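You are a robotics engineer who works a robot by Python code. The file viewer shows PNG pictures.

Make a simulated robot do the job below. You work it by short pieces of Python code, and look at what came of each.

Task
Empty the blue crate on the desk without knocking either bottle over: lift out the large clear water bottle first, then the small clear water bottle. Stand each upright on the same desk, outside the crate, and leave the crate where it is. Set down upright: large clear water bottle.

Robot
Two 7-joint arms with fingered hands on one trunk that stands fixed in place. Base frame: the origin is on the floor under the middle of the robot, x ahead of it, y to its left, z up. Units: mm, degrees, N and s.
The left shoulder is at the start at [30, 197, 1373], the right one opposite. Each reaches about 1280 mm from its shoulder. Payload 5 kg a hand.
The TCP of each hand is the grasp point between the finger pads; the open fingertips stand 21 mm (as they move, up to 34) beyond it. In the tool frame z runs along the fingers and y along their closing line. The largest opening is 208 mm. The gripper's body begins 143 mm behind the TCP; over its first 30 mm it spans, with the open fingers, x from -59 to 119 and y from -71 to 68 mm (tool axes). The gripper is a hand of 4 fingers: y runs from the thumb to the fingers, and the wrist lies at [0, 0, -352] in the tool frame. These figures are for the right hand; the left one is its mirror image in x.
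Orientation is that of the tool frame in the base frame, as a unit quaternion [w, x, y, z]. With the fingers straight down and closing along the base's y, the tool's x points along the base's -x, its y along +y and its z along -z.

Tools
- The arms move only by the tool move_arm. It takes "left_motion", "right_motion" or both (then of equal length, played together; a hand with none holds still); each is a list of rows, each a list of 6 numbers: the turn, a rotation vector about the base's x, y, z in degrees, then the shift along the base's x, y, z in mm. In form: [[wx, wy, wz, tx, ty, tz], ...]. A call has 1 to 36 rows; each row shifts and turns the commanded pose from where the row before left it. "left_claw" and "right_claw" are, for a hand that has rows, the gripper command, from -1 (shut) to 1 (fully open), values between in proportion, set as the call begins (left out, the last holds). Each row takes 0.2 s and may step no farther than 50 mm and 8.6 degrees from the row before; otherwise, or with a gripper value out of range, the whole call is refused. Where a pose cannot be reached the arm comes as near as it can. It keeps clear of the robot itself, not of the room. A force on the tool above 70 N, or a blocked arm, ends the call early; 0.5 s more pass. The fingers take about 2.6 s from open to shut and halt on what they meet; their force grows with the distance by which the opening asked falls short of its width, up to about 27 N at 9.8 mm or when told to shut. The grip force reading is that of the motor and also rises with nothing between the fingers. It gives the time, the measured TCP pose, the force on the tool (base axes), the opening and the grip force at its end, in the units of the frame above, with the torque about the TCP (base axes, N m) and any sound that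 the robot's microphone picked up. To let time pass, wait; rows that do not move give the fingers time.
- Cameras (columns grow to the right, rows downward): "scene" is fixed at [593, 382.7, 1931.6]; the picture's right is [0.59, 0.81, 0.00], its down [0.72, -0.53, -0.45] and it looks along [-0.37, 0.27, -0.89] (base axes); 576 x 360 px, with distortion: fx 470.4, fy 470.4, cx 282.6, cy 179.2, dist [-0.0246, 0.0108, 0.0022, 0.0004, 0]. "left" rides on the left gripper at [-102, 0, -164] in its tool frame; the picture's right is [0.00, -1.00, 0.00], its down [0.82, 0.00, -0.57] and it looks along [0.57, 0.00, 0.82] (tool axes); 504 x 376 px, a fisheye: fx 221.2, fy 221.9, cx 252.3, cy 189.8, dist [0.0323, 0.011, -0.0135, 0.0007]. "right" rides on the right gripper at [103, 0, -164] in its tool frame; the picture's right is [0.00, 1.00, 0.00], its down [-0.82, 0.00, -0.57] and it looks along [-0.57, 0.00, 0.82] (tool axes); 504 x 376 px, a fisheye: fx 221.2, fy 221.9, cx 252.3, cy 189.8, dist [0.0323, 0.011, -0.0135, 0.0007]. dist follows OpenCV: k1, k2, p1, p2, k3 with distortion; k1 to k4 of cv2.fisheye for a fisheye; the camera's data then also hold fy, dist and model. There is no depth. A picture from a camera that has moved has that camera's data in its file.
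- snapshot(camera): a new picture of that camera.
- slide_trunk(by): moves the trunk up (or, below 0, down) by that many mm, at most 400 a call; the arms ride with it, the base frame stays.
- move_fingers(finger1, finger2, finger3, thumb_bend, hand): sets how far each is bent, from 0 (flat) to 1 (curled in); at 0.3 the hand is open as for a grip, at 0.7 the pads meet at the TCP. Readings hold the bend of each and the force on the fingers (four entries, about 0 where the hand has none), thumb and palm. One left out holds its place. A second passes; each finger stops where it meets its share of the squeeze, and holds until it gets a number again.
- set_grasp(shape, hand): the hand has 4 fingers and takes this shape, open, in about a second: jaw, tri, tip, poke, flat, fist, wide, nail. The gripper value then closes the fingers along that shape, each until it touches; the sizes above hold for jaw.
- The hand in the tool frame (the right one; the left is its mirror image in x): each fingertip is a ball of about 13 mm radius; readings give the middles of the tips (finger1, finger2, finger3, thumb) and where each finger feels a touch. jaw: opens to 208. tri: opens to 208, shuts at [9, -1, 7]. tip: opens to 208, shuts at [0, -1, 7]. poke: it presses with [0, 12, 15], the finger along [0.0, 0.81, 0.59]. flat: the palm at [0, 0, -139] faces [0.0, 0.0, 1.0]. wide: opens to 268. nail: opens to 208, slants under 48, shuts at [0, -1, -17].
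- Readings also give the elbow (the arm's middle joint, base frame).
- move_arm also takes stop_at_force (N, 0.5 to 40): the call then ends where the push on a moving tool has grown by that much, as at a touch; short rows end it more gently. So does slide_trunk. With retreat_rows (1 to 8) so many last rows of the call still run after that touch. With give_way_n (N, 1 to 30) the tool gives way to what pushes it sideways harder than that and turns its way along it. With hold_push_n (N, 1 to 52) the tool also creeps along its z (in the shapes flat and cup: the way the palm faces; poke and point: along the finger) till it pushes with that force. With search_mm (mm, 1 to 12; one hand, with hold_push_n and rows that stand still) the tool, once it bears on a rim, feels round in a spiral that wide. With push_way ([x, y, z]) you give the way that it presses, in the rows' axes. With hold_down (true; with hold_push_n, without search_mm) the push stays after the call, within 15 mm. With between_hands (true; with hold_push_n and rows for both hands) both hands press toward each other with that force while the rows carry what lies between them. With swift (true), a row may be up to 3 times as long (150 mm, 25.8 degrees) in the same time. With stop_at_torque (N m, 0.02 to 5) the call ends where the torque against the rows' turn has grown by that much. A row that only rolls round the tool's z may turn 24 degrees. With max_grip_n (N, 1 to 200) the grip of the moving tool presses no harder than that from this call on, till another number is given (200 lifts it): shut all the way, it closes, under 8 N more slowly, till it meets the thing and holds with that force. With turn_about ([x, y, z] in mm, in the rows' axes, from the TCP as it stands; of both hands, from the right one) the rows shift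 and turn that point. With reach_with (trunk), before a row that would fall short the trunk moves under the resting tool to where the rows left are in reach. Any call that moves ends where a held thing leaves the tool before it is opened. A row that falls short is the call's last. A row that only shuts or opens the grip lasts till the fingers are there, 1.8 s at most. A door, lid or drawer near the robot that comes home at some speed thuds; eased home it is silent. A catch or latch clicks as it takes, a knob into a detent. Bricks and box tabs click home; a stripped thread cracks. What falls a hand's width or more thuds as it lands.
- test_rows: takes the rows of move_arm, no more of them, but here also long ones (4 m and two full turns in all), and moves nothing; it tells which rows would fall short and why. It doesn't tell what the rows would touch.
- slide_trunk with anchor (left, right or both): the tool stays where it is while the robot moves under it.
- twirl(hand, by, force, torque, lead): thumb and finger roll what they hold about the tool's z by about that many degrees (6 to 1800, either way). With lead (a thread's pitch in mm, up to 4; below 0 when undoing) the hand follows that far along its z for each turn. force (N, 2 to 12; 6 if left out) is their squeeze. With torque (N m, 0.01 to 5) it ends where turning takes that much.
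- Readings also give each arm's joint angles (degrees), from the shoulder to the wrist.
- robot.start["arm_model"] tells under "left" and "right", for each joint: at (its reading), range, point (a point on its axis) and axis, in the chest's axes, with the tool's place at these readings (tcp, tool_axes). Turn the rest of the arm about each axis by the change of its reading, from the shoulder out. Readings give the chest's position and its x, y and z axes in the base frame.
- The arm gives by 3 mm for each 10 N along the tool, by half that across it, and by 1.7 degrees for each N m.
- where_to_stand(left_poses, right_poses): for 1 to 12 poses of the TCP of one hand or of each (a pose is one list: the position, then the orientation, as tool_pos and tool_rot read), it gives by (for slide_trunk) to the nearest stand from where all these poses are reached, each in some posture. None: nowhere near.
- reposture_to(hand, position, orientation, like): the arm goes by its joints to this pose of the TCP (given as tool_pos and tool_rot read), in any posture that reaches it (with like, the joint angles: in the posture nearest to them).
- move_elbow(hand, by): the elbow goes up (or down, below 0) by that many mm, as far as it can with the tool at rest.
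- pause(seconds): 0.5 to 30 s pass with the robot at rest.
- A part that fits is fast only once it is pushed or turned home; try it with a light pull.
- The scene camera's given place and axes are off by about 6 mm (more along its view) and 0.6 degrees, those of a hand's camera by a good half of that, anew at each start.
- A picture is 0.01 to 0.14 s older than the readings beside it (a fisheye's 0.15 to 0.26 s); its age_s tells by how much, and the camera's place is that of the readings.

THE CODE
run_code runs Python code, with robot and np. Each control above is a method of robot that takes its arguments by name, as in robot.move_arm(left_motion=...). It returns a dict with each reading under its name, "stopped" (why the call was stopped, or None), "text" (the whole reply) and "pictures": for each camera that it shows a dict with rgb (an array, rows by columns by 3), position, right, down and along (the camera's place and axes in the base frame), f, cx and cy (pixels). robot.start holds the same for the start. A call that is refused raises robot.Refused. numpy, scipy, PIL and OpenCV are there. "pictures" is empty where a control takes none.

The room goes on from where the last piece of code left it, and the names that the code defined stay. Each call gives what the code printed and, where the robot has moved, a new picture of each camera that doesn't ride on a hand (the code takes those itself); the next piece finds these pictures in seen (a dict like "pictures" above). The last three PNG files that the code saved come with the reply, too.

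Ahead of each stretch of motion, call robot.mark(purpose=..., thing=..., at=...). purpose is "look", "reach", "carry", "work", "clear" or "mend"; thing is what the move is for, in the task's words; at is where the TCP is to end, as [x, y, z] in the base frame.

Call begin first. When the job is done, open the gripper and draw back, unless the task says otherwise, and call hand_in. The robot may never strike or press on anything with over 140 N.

Request:
begin()

```text
The code runs in /workdir/runs/start0.
clock: 0.0
left_tool_pos: [207.6, 732.6, 1050.0]
left_tool_rot: [0.0, 0.0, 1.0, -0.001]
left_ft_force: [0.7, 0.0, 0.4]
left_torque: [-0.01, -0.04, -0.02]
left_finger_gap: 207.9
left_grasp_force: 0.0
left_shape: jaw
left_bend: [0.3, 0.3, 0.3, 0.3]
left_finger forces: [0.0, 0.1, 0.0, 0.0, 0.0, 0.1]
left_fingertips: [[-36.0, 117.1, 7.2], [0.1, 117.0, 7.0], [36.6, 116.4, 8.2], [-0.4, -120.1, 6.2]]
left_joint angles: [56.5, 13.2, -15.6, 115.9, -5.2, 32.3, 22.8]
left_elbow: [103.7, 475.8, 1759.5]
right_tool_pos: [646.0, 87.5, 1044.6]
right_tool_rot: [-0.001, 0.001, 1.0, -0.001]
right_ft_force: [0.4, 0.0, -0.9]
right_torque: [-0.02, -0.03, 0.02]
right_finger_gap: 207.9
right_grasp_force: 0.1
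right_shape: jaw
right_bend: [0.3, 0.3, 0.3, 0.3]
right_finger forces: [0.1, 0.0, 0.0, 0.1, 0.0, 0.1]
right_fingertips: [[36.8, 116.6, 9.0], [0.5, 115.6, 9.3], [-37.2, 116.0, 9.1], [0.2, -118.8, 5.0]]
right_joint angles: [-20.8, 50.0, 4.5, 96.9, -31.0, 46.0, -41.8]
right_elbow: [398.1, -156.8, 1679.7]
trunk travel left (down, up): [-225.0, 265.0]
chest position: [4.5, 2.6, 1370.2]
chest axes: [[1.0, 0.0, -0.0028], [0.0, 1.0, -0.0027], [0.0028, 0.0027, 1.0]]
at 0 s; pictures: scene
```

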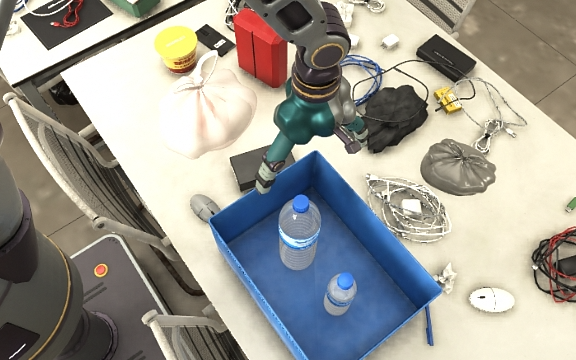

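```python
import numpy as np, cv2
from PIL import Image
print(robot.start.keys())
print(robot.start["arm_model"])
P={}
for c in ["scene","left","right"]:
    r=robot.snapshot(camera=c)
    p=r["pictures"][c]; P[c]=p
    print(c,{k:v for k,v in p.items() if k!='rgb'})
    im=Image.fromarray(p['rgb']); im=im.resize((im.width*3,im.height*3),Image.LANCZOS); im.save(f"{c}0.png")
```

```text
dict_keys(['stopped', 'text', 'clock', 'left_tool_pos', 'left_tool_rot', 'left_ft_force', 'left_torque', 'left_finger_gap', 'left_grasp_force', 'left_shape', 'left_bend', 'left_finger forces', 'left_fingertips', 'left_joint angles', 'left_elbow', 'right_tool_pos', 'right_tool_rot', 'right_ft_force', 'right_torque', 'right_finger_gap', 'right_grasp_force', 'right_shape', 'right_bend', 'right_finger forces', 'right_fingertips', 'right_joint angles', 'right_elbow', 'trunk travel left (down, up)', 'chest position', 'chest axes', 'pictures', 'arm_model'])
{'left': {'at': [56.48, 13.16, -15.65, 115.93, -5.19, 32.34, 22.76], 'range': [[-129.0, 129.0], [-84.0, 118.0], [-147.0, 147.0], [2.0, 147.0], [-164.0, 164.0], [-115.0, 115.0], [-172.0, 172.0]], 'point': [[26.6, 132.6, -165.1], [26.1, 193.1, 2.3], [43.8, 266.3, 124.5], [97.8, 471.6, 387.1], [137.9, 576.6, 291.3], [201.2, 725.9, 38.6], [201.6, 726.2, -31.4]], 'axis': [[-0.0027, 0.3404, 0.9403], [-0.8331, 0.5193, -0.1903], [-0.1233, -0.5099, -0.8514], [-0.9477, 0.315, -0.0514], [-0.2109, -0.497, 0.8418], [-0.9221, 0.387, -0.0025], [-0.0046, -0.0045, 1.0]], 'slides': [False, False, False, False, False, False, False], 'tcp': [202.9, 727.4, -313.6], 'tool_axes': [[-1.0, 0.0, -0.0046], [0.0, 1.0, 0.0045], [0.0046, 0.0045, -1.0]]}, 'right': {'at': [-20.8, 50.01, 4.54, 96.9, -30.95, 45.97, -41.82], 'range': [[-129.0, 129.0], [-84.0, 118.0], [-147.0,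 147.0], [2.0, 147.0], [-164.0, 164.0], [-115.0, 115.0], [-172.0, 172.0]], 'point': [[26.6, -139.1, -165.8], [26.1, -200.6, 1.3], [128.6, -195.8, 101.6], [392.5, -161.1, 309.4], [494.2, -80.7, 238.6], [639.1, 81.1, 31.2], [639.4, 81.4, -38.8]], 'axis': [[0.0027, 0.3454, -0.9384], [-0.356, 0.8773, 0.3219], [0.7143, 0.0333, 0.6991], [-0.4026, 0.8366, 0.3715], [0.4826, 0.5388, -0.6905], [-0.7453, 0.6667, -0.0006], [0.0047, 0.0043, -1.0]], 'slides': [False, False, False, False, False, False, False], 'tcp': [640.8, 82.6, -321.0], 'tool_axes': [[-1.0, -0.0001, -0.0047], [-0.0001, 1.0, 0.0043], [0.0047, 0.0043, -1.0]]}}
scene {'position': array([ 593. ,  382.7, 1931.6]), 'right': array([0.5926, 0.8055, 0.    ]), 'down': array([ 0.7176, -0.5279, -0.4544]), 'along': array([-0.366 ,  0.2692, -0.8908]), 'f': 470.4, 'cx': 282.6, 'cy': 179.2, 'fy': 470.4, 'dist': array([-0.0246,  0.0108,  0.0022,  0.0004,  0.    ]), 'model': 'radial', 'age_s': 0.127}
left {'position': array([ 309.2,  732.8, 1214.5]), 'right': array([ 0.0039, -1.    ,  0.0012]), 'down': array([-0.8205, -0.0025,  0.5716]), 'along': array([-0.5716, -0.0033, -0.8205]), 'f': 221.2, 'cx': 252.3, 'cy': 189.8, 'fy': 221.9, 'dist': array([ 0.0323,  0.011 , -0.0135,  0.0007]), 'model': 'fisheye', 'age_s': 0.168}
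right {'position': array([ 544.2,   87.7, 1207.1]), 'right': array([ 0.0043,  1.    , -0.0024]), 'down': array([ 0.8208, -0.0021,  0.5713]), 'along': array([ 0.5713, -0.0044, -0.8208]), 'f': 221.2, 'cx': 252.3, 'cy': 189.8, 'fy': 221.9, 'dist': array([ 0.0323,  0.011 , -0.0135,  0.0007]), 'model': 'fisheye', 'age_s': 0.229}
at 0 s; pictures: scene0.png, left0.png, right0.png
```

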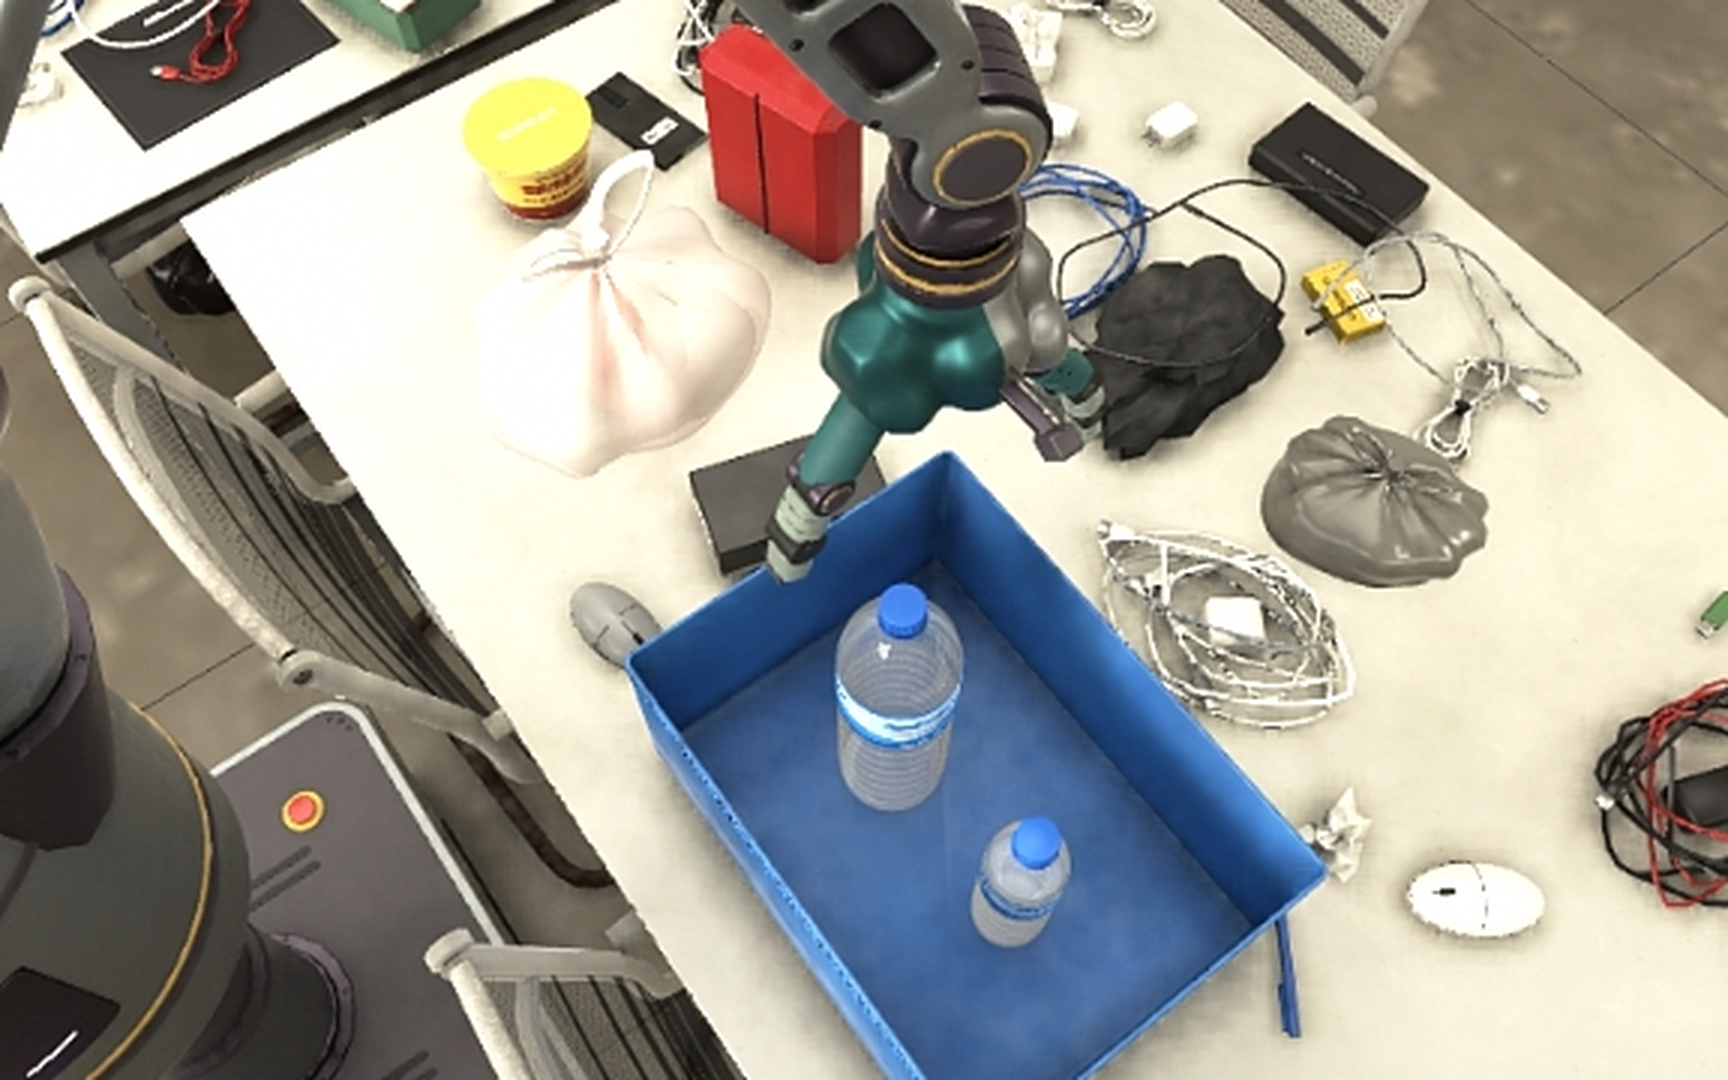

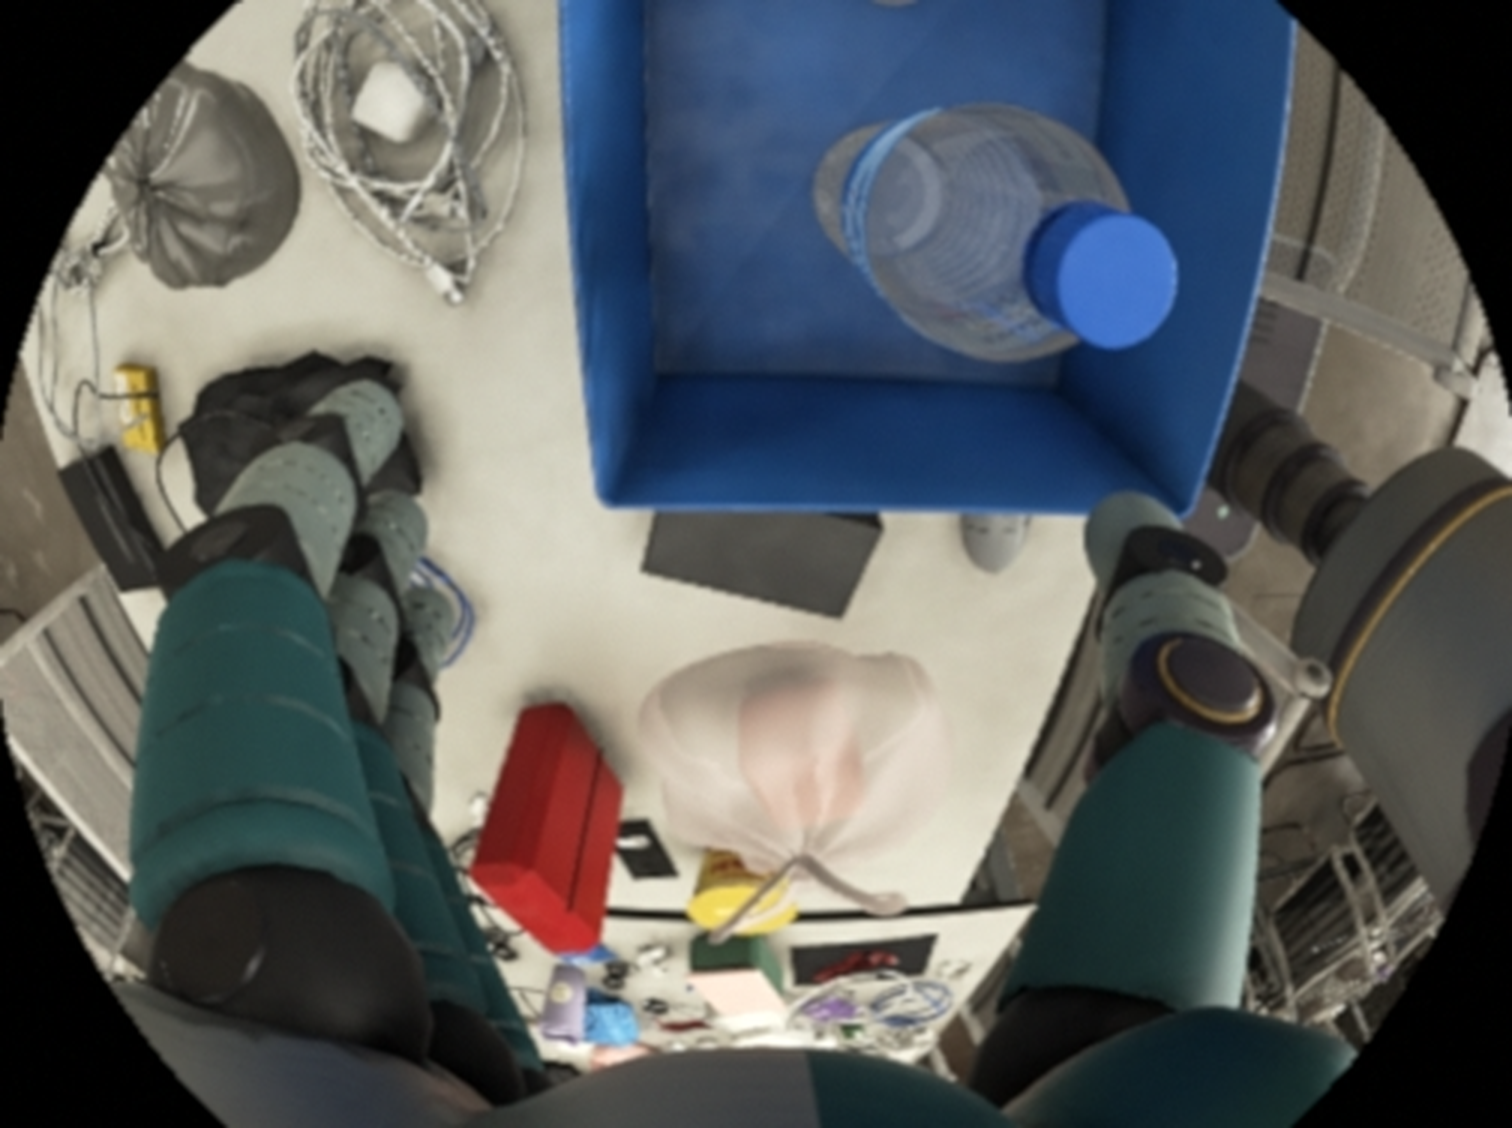

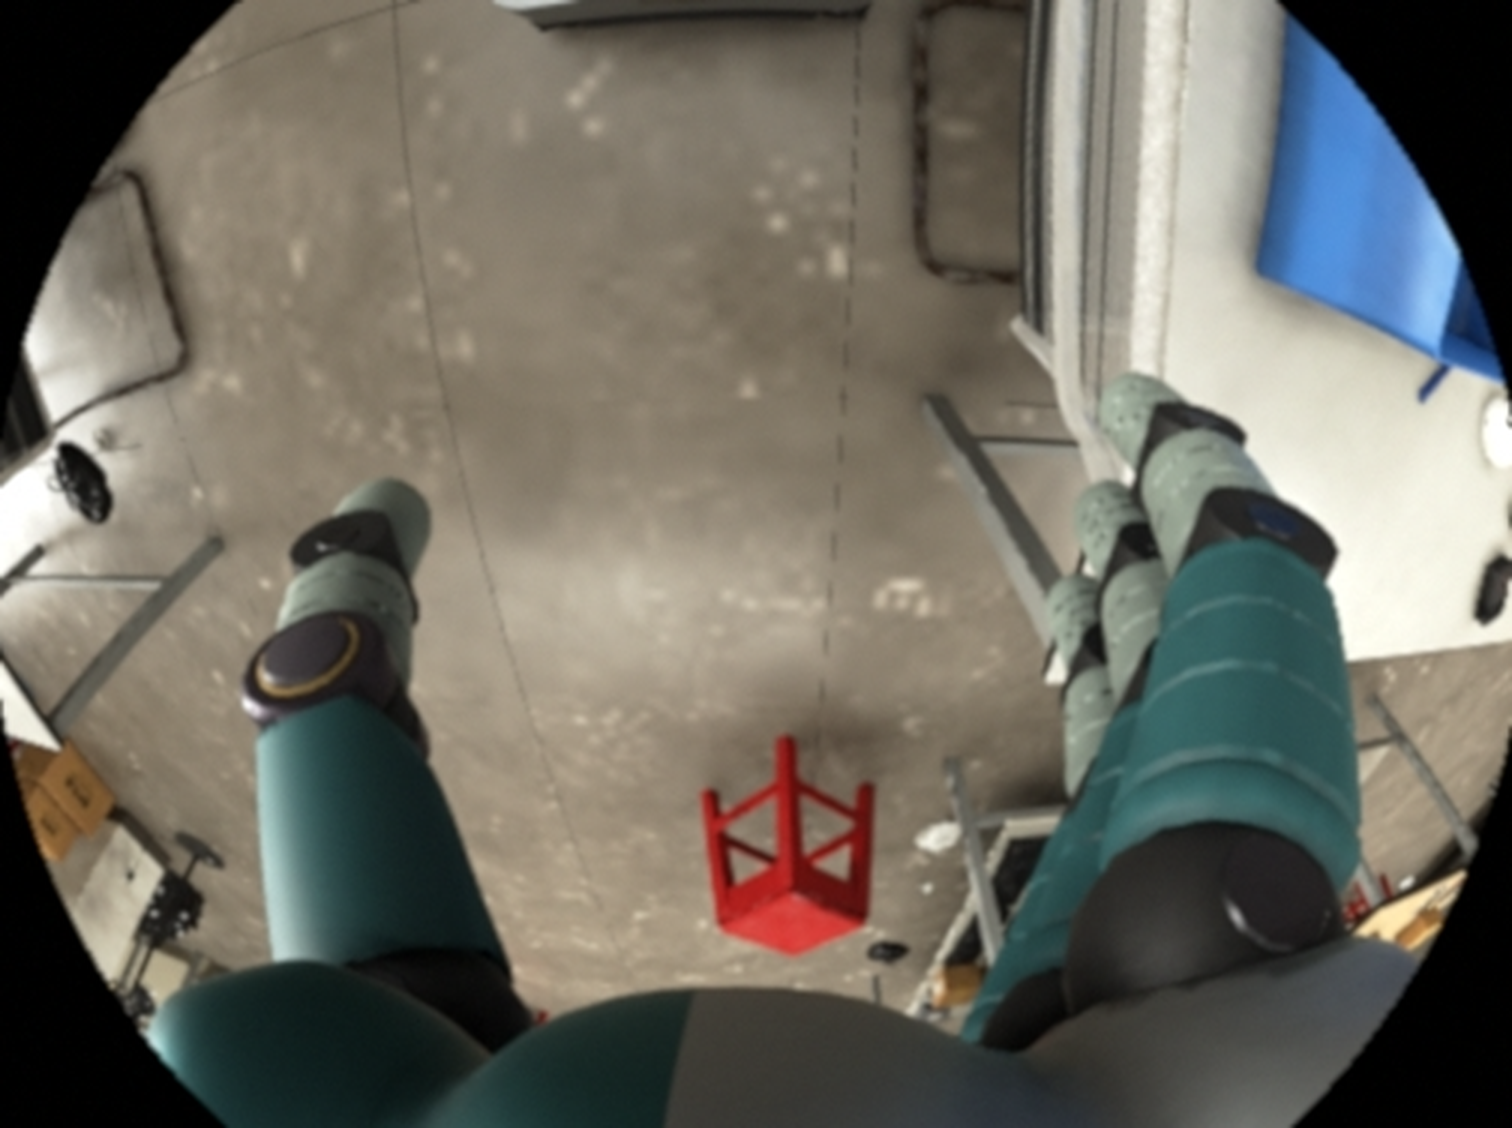

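```python
from scipy.spatial.transform import Rotation as Rot
def ray(p,u,v):
    K=np.array([[p['f'],0,p['cx']],[0,p['fy'],p['cy']],[0,0,1.]])
    pt=np.array([[[u,v]]],float)
    if p['model']=='fisheye':
        n=cv2.fisheye.undistortPoints(pt,K,np.array(p['dist'],float))[0,0]
    else:
        n=cv2.undistortPoints(pt,K,np.array(p['dist'],float))[0,0]
    d=p['right']*n[0]+p['down']*n[1]+p['along']
    return np.array(p['position'],float),d/np.linalg.norm(d)
def proj(p,X):
    X=np.atleast_2d(np.array(X,float))-p['position']
    c=np.stack([X@p['right'],X@p['down'],X@p['along']],1)
    K=np.array([[p['f'],0,p['cx']],[0,p['fy'],p['cy']],[0,0,1.]])
    if p['model']=='fisheye':
        r=np.hypot(c[:,0],c[:,1]); th=np.arctan2(r,c[:,2]); k=p['dist']
        td=th*(1+k[0]*th**2+k[1]*th**4+k[2]*th**6+k[3]*th**8)
        return np.stack([p['f']*td*c[:,0]/r+p['cx'],p['fy']*td*c[:,1]/r+p['cy']],1)
    return cv2.projectPoints(c.reshape(-1,1,3),np.zeros(3),np.zeros(3),K,np.array(p['dist'],float))[0].reshape(-1,2)
def tri(*rays):
    A=np.zeros((3,3));b=np.zeros(3)
    for o,d in rays:
        M=np.eye(3)-np.outer(d,d);A+=M;b+=M@o
    X=np.linalg.solve(A,b)
    return X.round(1),[round(float(np.linalg.norm(np.cross(X-o,d))),1) for o,d in rays]
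def onz(p,u,v,z):
    o,d=ray(p,u,v); return (o+d*(z-o[2])/d[2]).round(1)
def q3(u,v): return ((u+.5)/3-.5,(v+.5)/3-.5)
S=P['scene'];L=P['left'];R=P['right']
pairs={'cap':((903,605),(1116,279)),
'rim far-left':((947,453),(606,503)),
'rim near-left':((629,661),(1187,515)),
'floor far-left':((936,560),(655,375)),
'floor near-left':((681,730),(1060,386)),
'white charger':((1235,618),(388,100)),
'blackbox corner':((690,472),(840,617)),
'yellow lid':((527,122),(742,908)),
'knot gray':((1385,473),(143,186)),
'usb':((1107,530),(452,292)),
'yellowbox':((1343,298),(138,408)),
}
for k,(a,b) in pairs.items():
    print(k,tri(ray(S,*q3(*a)),ray(L,*q3(*b))))
def crop(p,box,s,name):
    im=Image.fromarray(p['rgb']).crop(box); im=im.resize((im.width*s,im.height*s),Image.BICUBIC); im.save(name)
crop(S,(250,180,390,330),8,'c1.png')
```

```text
cap (array([ 292.6,  645.5, 1058.8]), [4.2, 4.2])
rim far-left (array([161.4, 800.7, 935.4]), [7.4, 7.4])
rim near-left (array([157.1, 489.7, 927.6]), [7.8, 7.8])
floor far-left (array([137.9, 820.3, 667.3]), [6.3, 6.3])
floor near-left (array([170.5, 507.4, 764.5]), [6.4, 6.4])
white charger (array([379.6, 986.9, 739.6]), [4.9, 4.9])
blackbox corner (array([-34.8, 657.8, 776.7]), [8.0, 8.0])
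yellow lid (array([-451.2,  741.6,  833.4]), [8.3, 8.3])
knot gray (array([ 367.7, 1149.4,  831.5]), [7.0, 7.0])
usb (array([214.6, 994.3, 652. ]), [5.9, 5.9])
yellowbox (array([ 187.3, 1301.4,  772.8]), [5.2, 5.2])
at 0 s; pictures: c1.png
```

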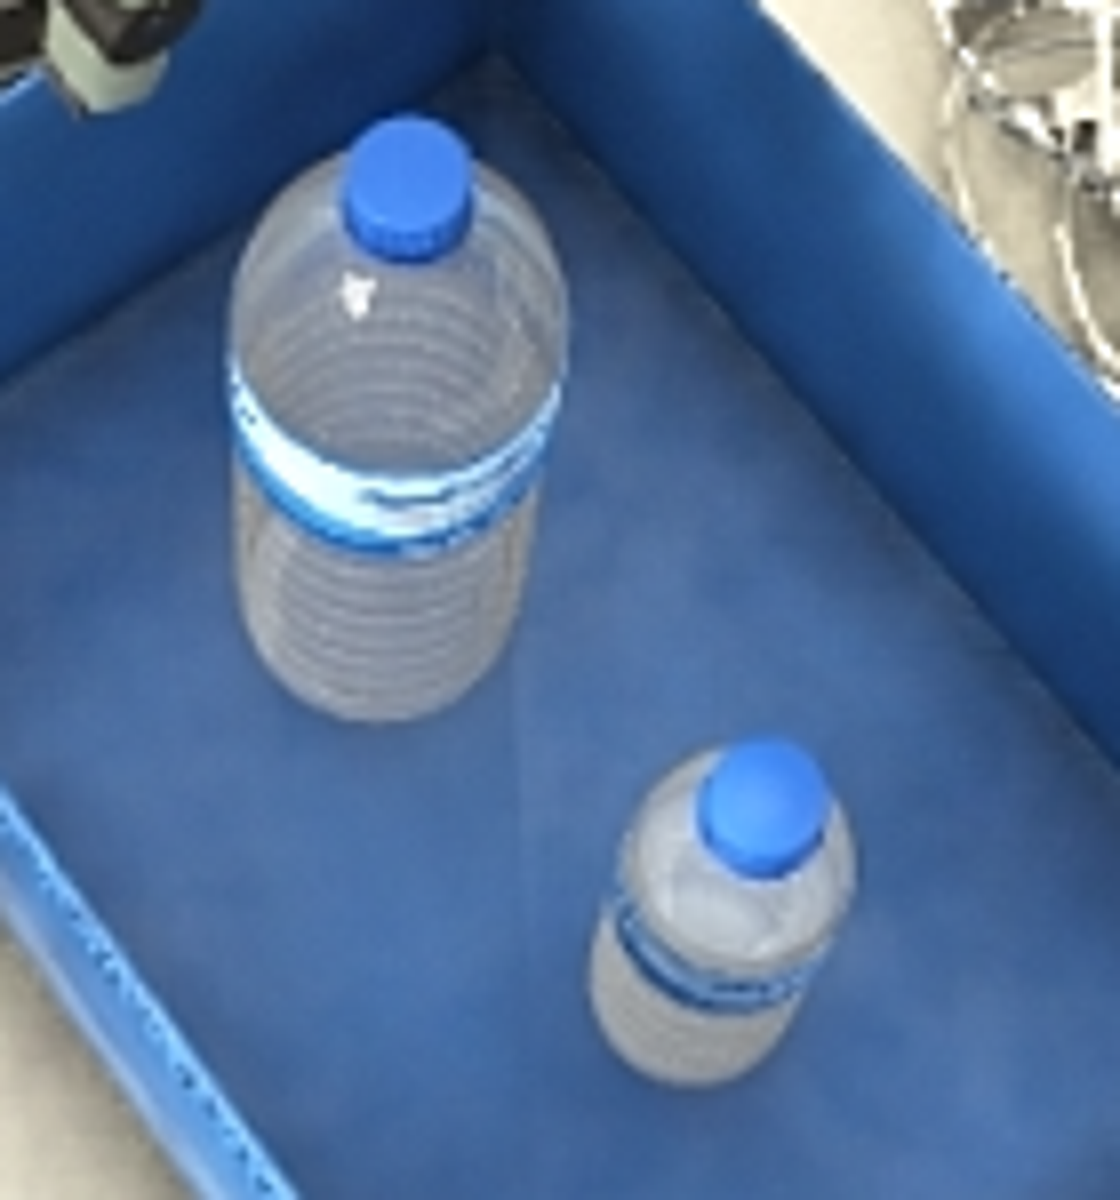

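```python
from PIL import ImageDraw
st=robot.start
def RM(q): return Rot.from_quat([q[1],q[2],q[3],q[0]]).as_matrix()
def tips(r,h): return np.array(r[h+'_tool_pos'])+np.array(r[h+'_fingertips'])@RM(r[h+'_tool_rot']).T
def over(p,pts,name,s=3,box=None,lines=[],rad=3):
    im=Image.fromarray(p['rgb'])
    if box is None: box=(0,0,im.width,im.height)
    im=im.crop(box); im=im.resize((im.width*s,im.height*s),Image.BICUBIC); d=ImageDraw.Draw(im)
    f=lambda uv:((uv[0]+.5-box[0])*s,(uv[1]+.5-box[1])*s)
    if len(pts):
        for uv in proj(p,pts):
            x,y=f(uv); d.ellipse([x-rad,y-rad,x+rad,y+rad],outline=(255,0,0))
    for l in lines:
        d.line([f(uv) for uv in proj(p,l)],fill=(255,0,0),width=1)
    im.save(name)
T=tips(st,'left');print(T)
over(S,T,'a.png',8,(220,90,400,230))
over(L,T,'b.png',4,(60,0,460,280))
over(R,tips(st,'right'),'c.png',5,(300,0,504,240))
```

```text
[[ 243.6         849.68536581 1042.56581463]
 [ 207.5         849.58576601 1042.76601423]
 [ 171.          848.98336722 1041.56721663]
 [ 208.          612.48784021 1044.04021216]]
at 0 s; pictures: a.png, b.png, c.png
```

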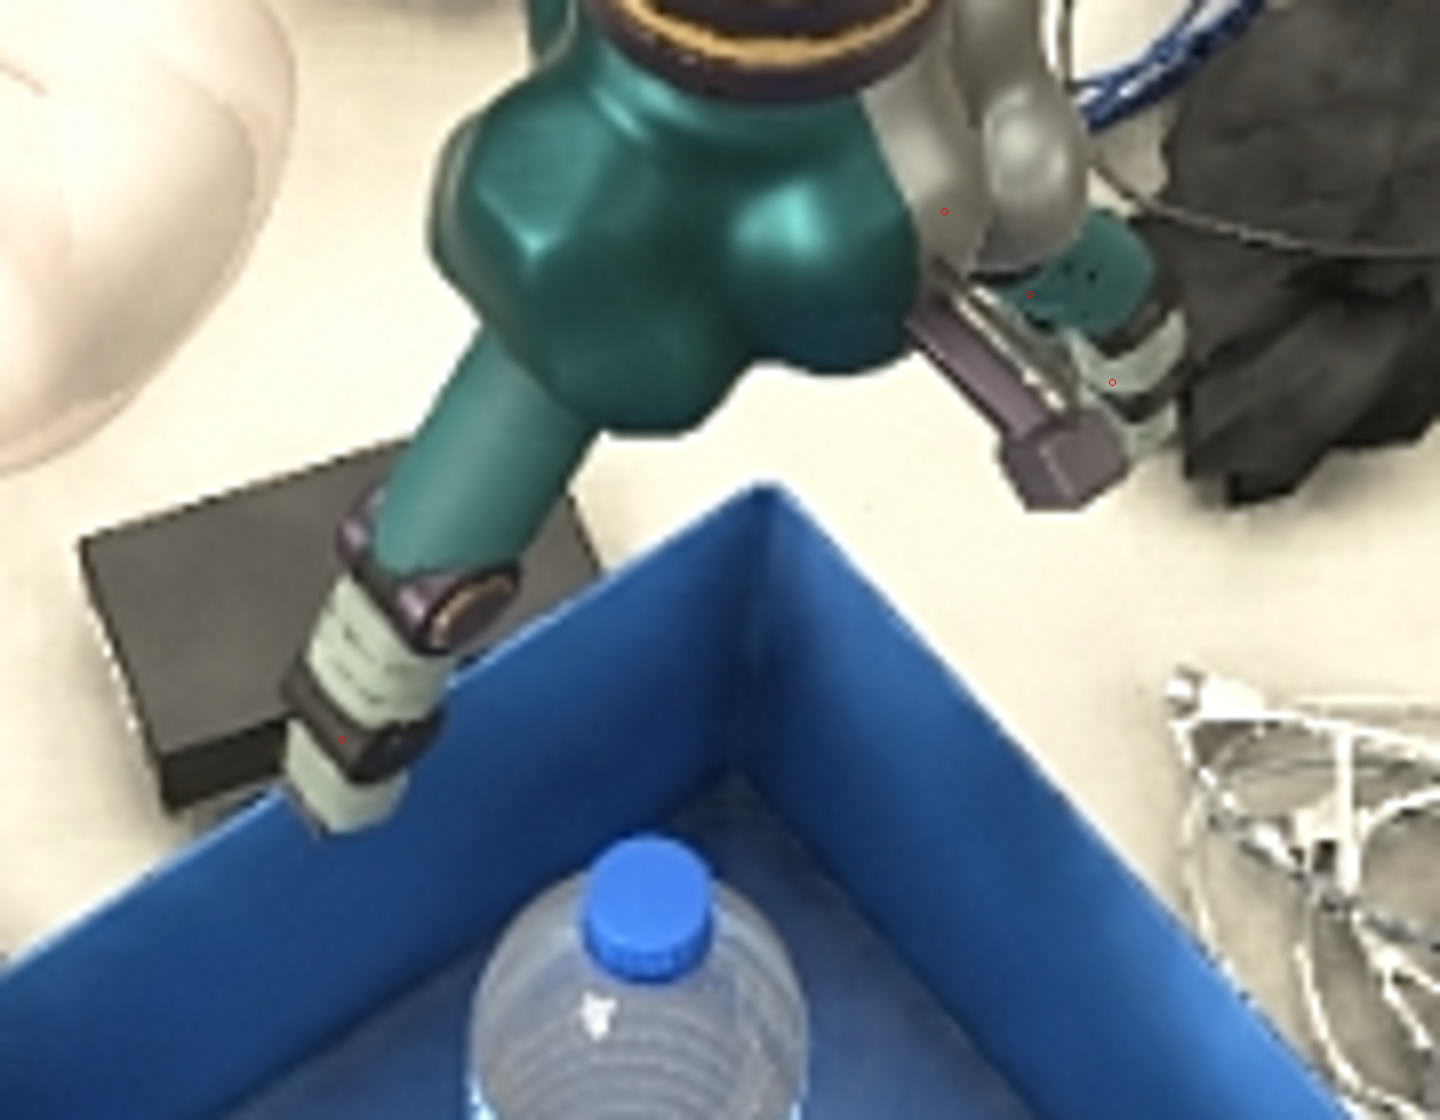

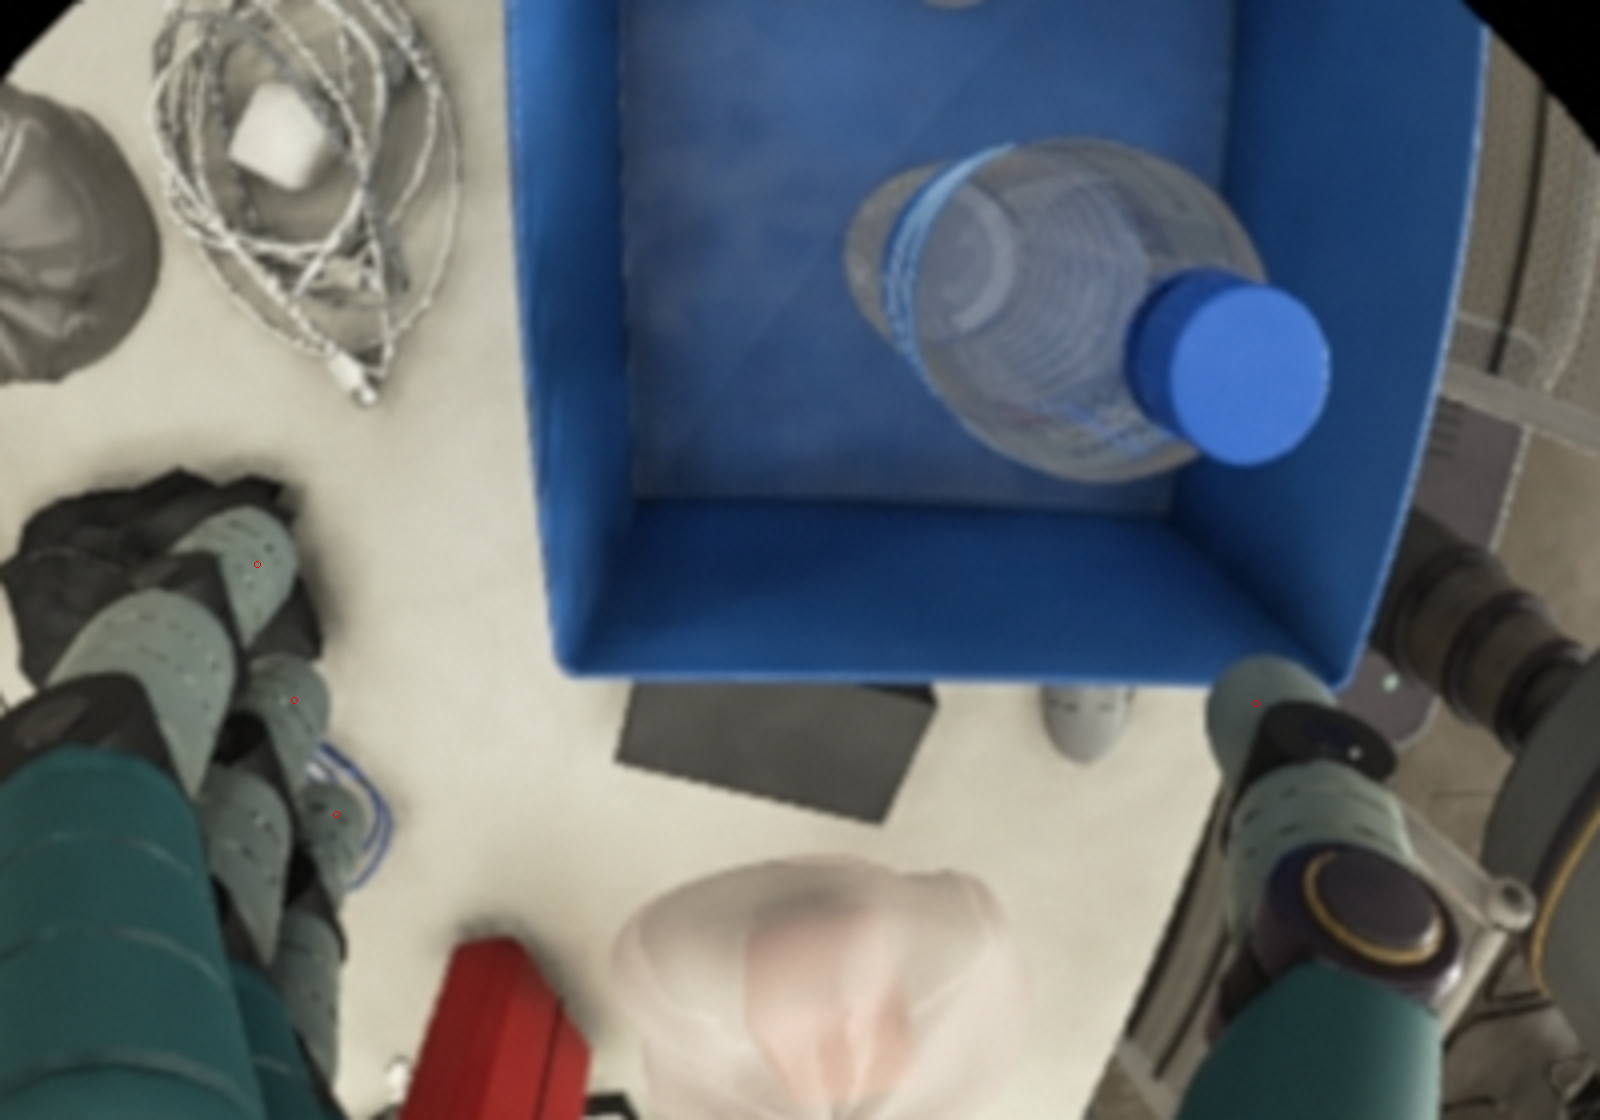

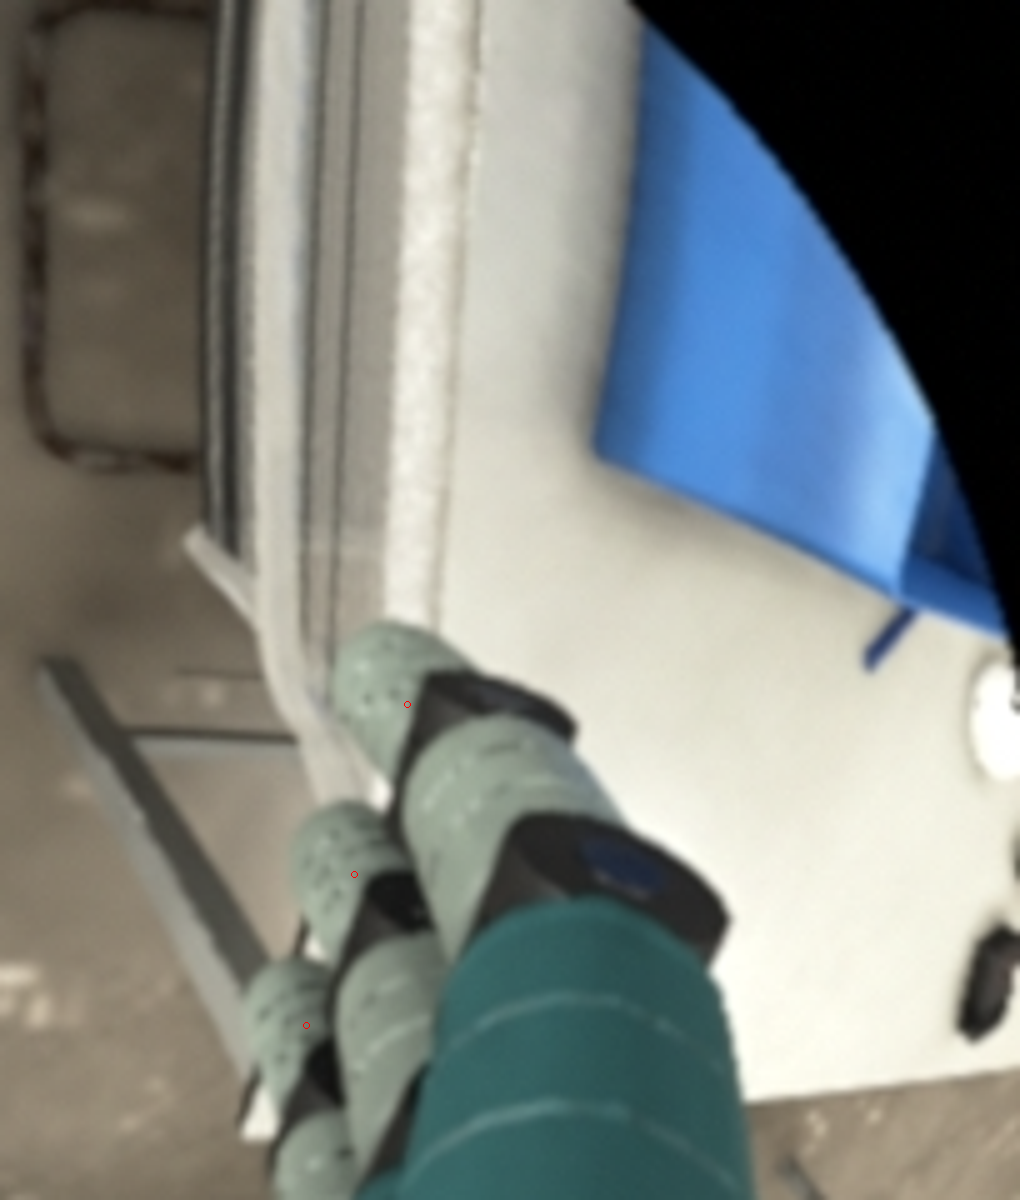

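```python
crop(S,(180,130,380,290),8,'a.png')
crop(S,(340,140,576,360),6,'b.png')
crop(L,(0,0,230,230),6,'c.png')
print(proj(S,L['position']))
```

```text
[[346.53059929 144.05531742]]
at 0 s; pictures: a.png, b.png, c.png
```

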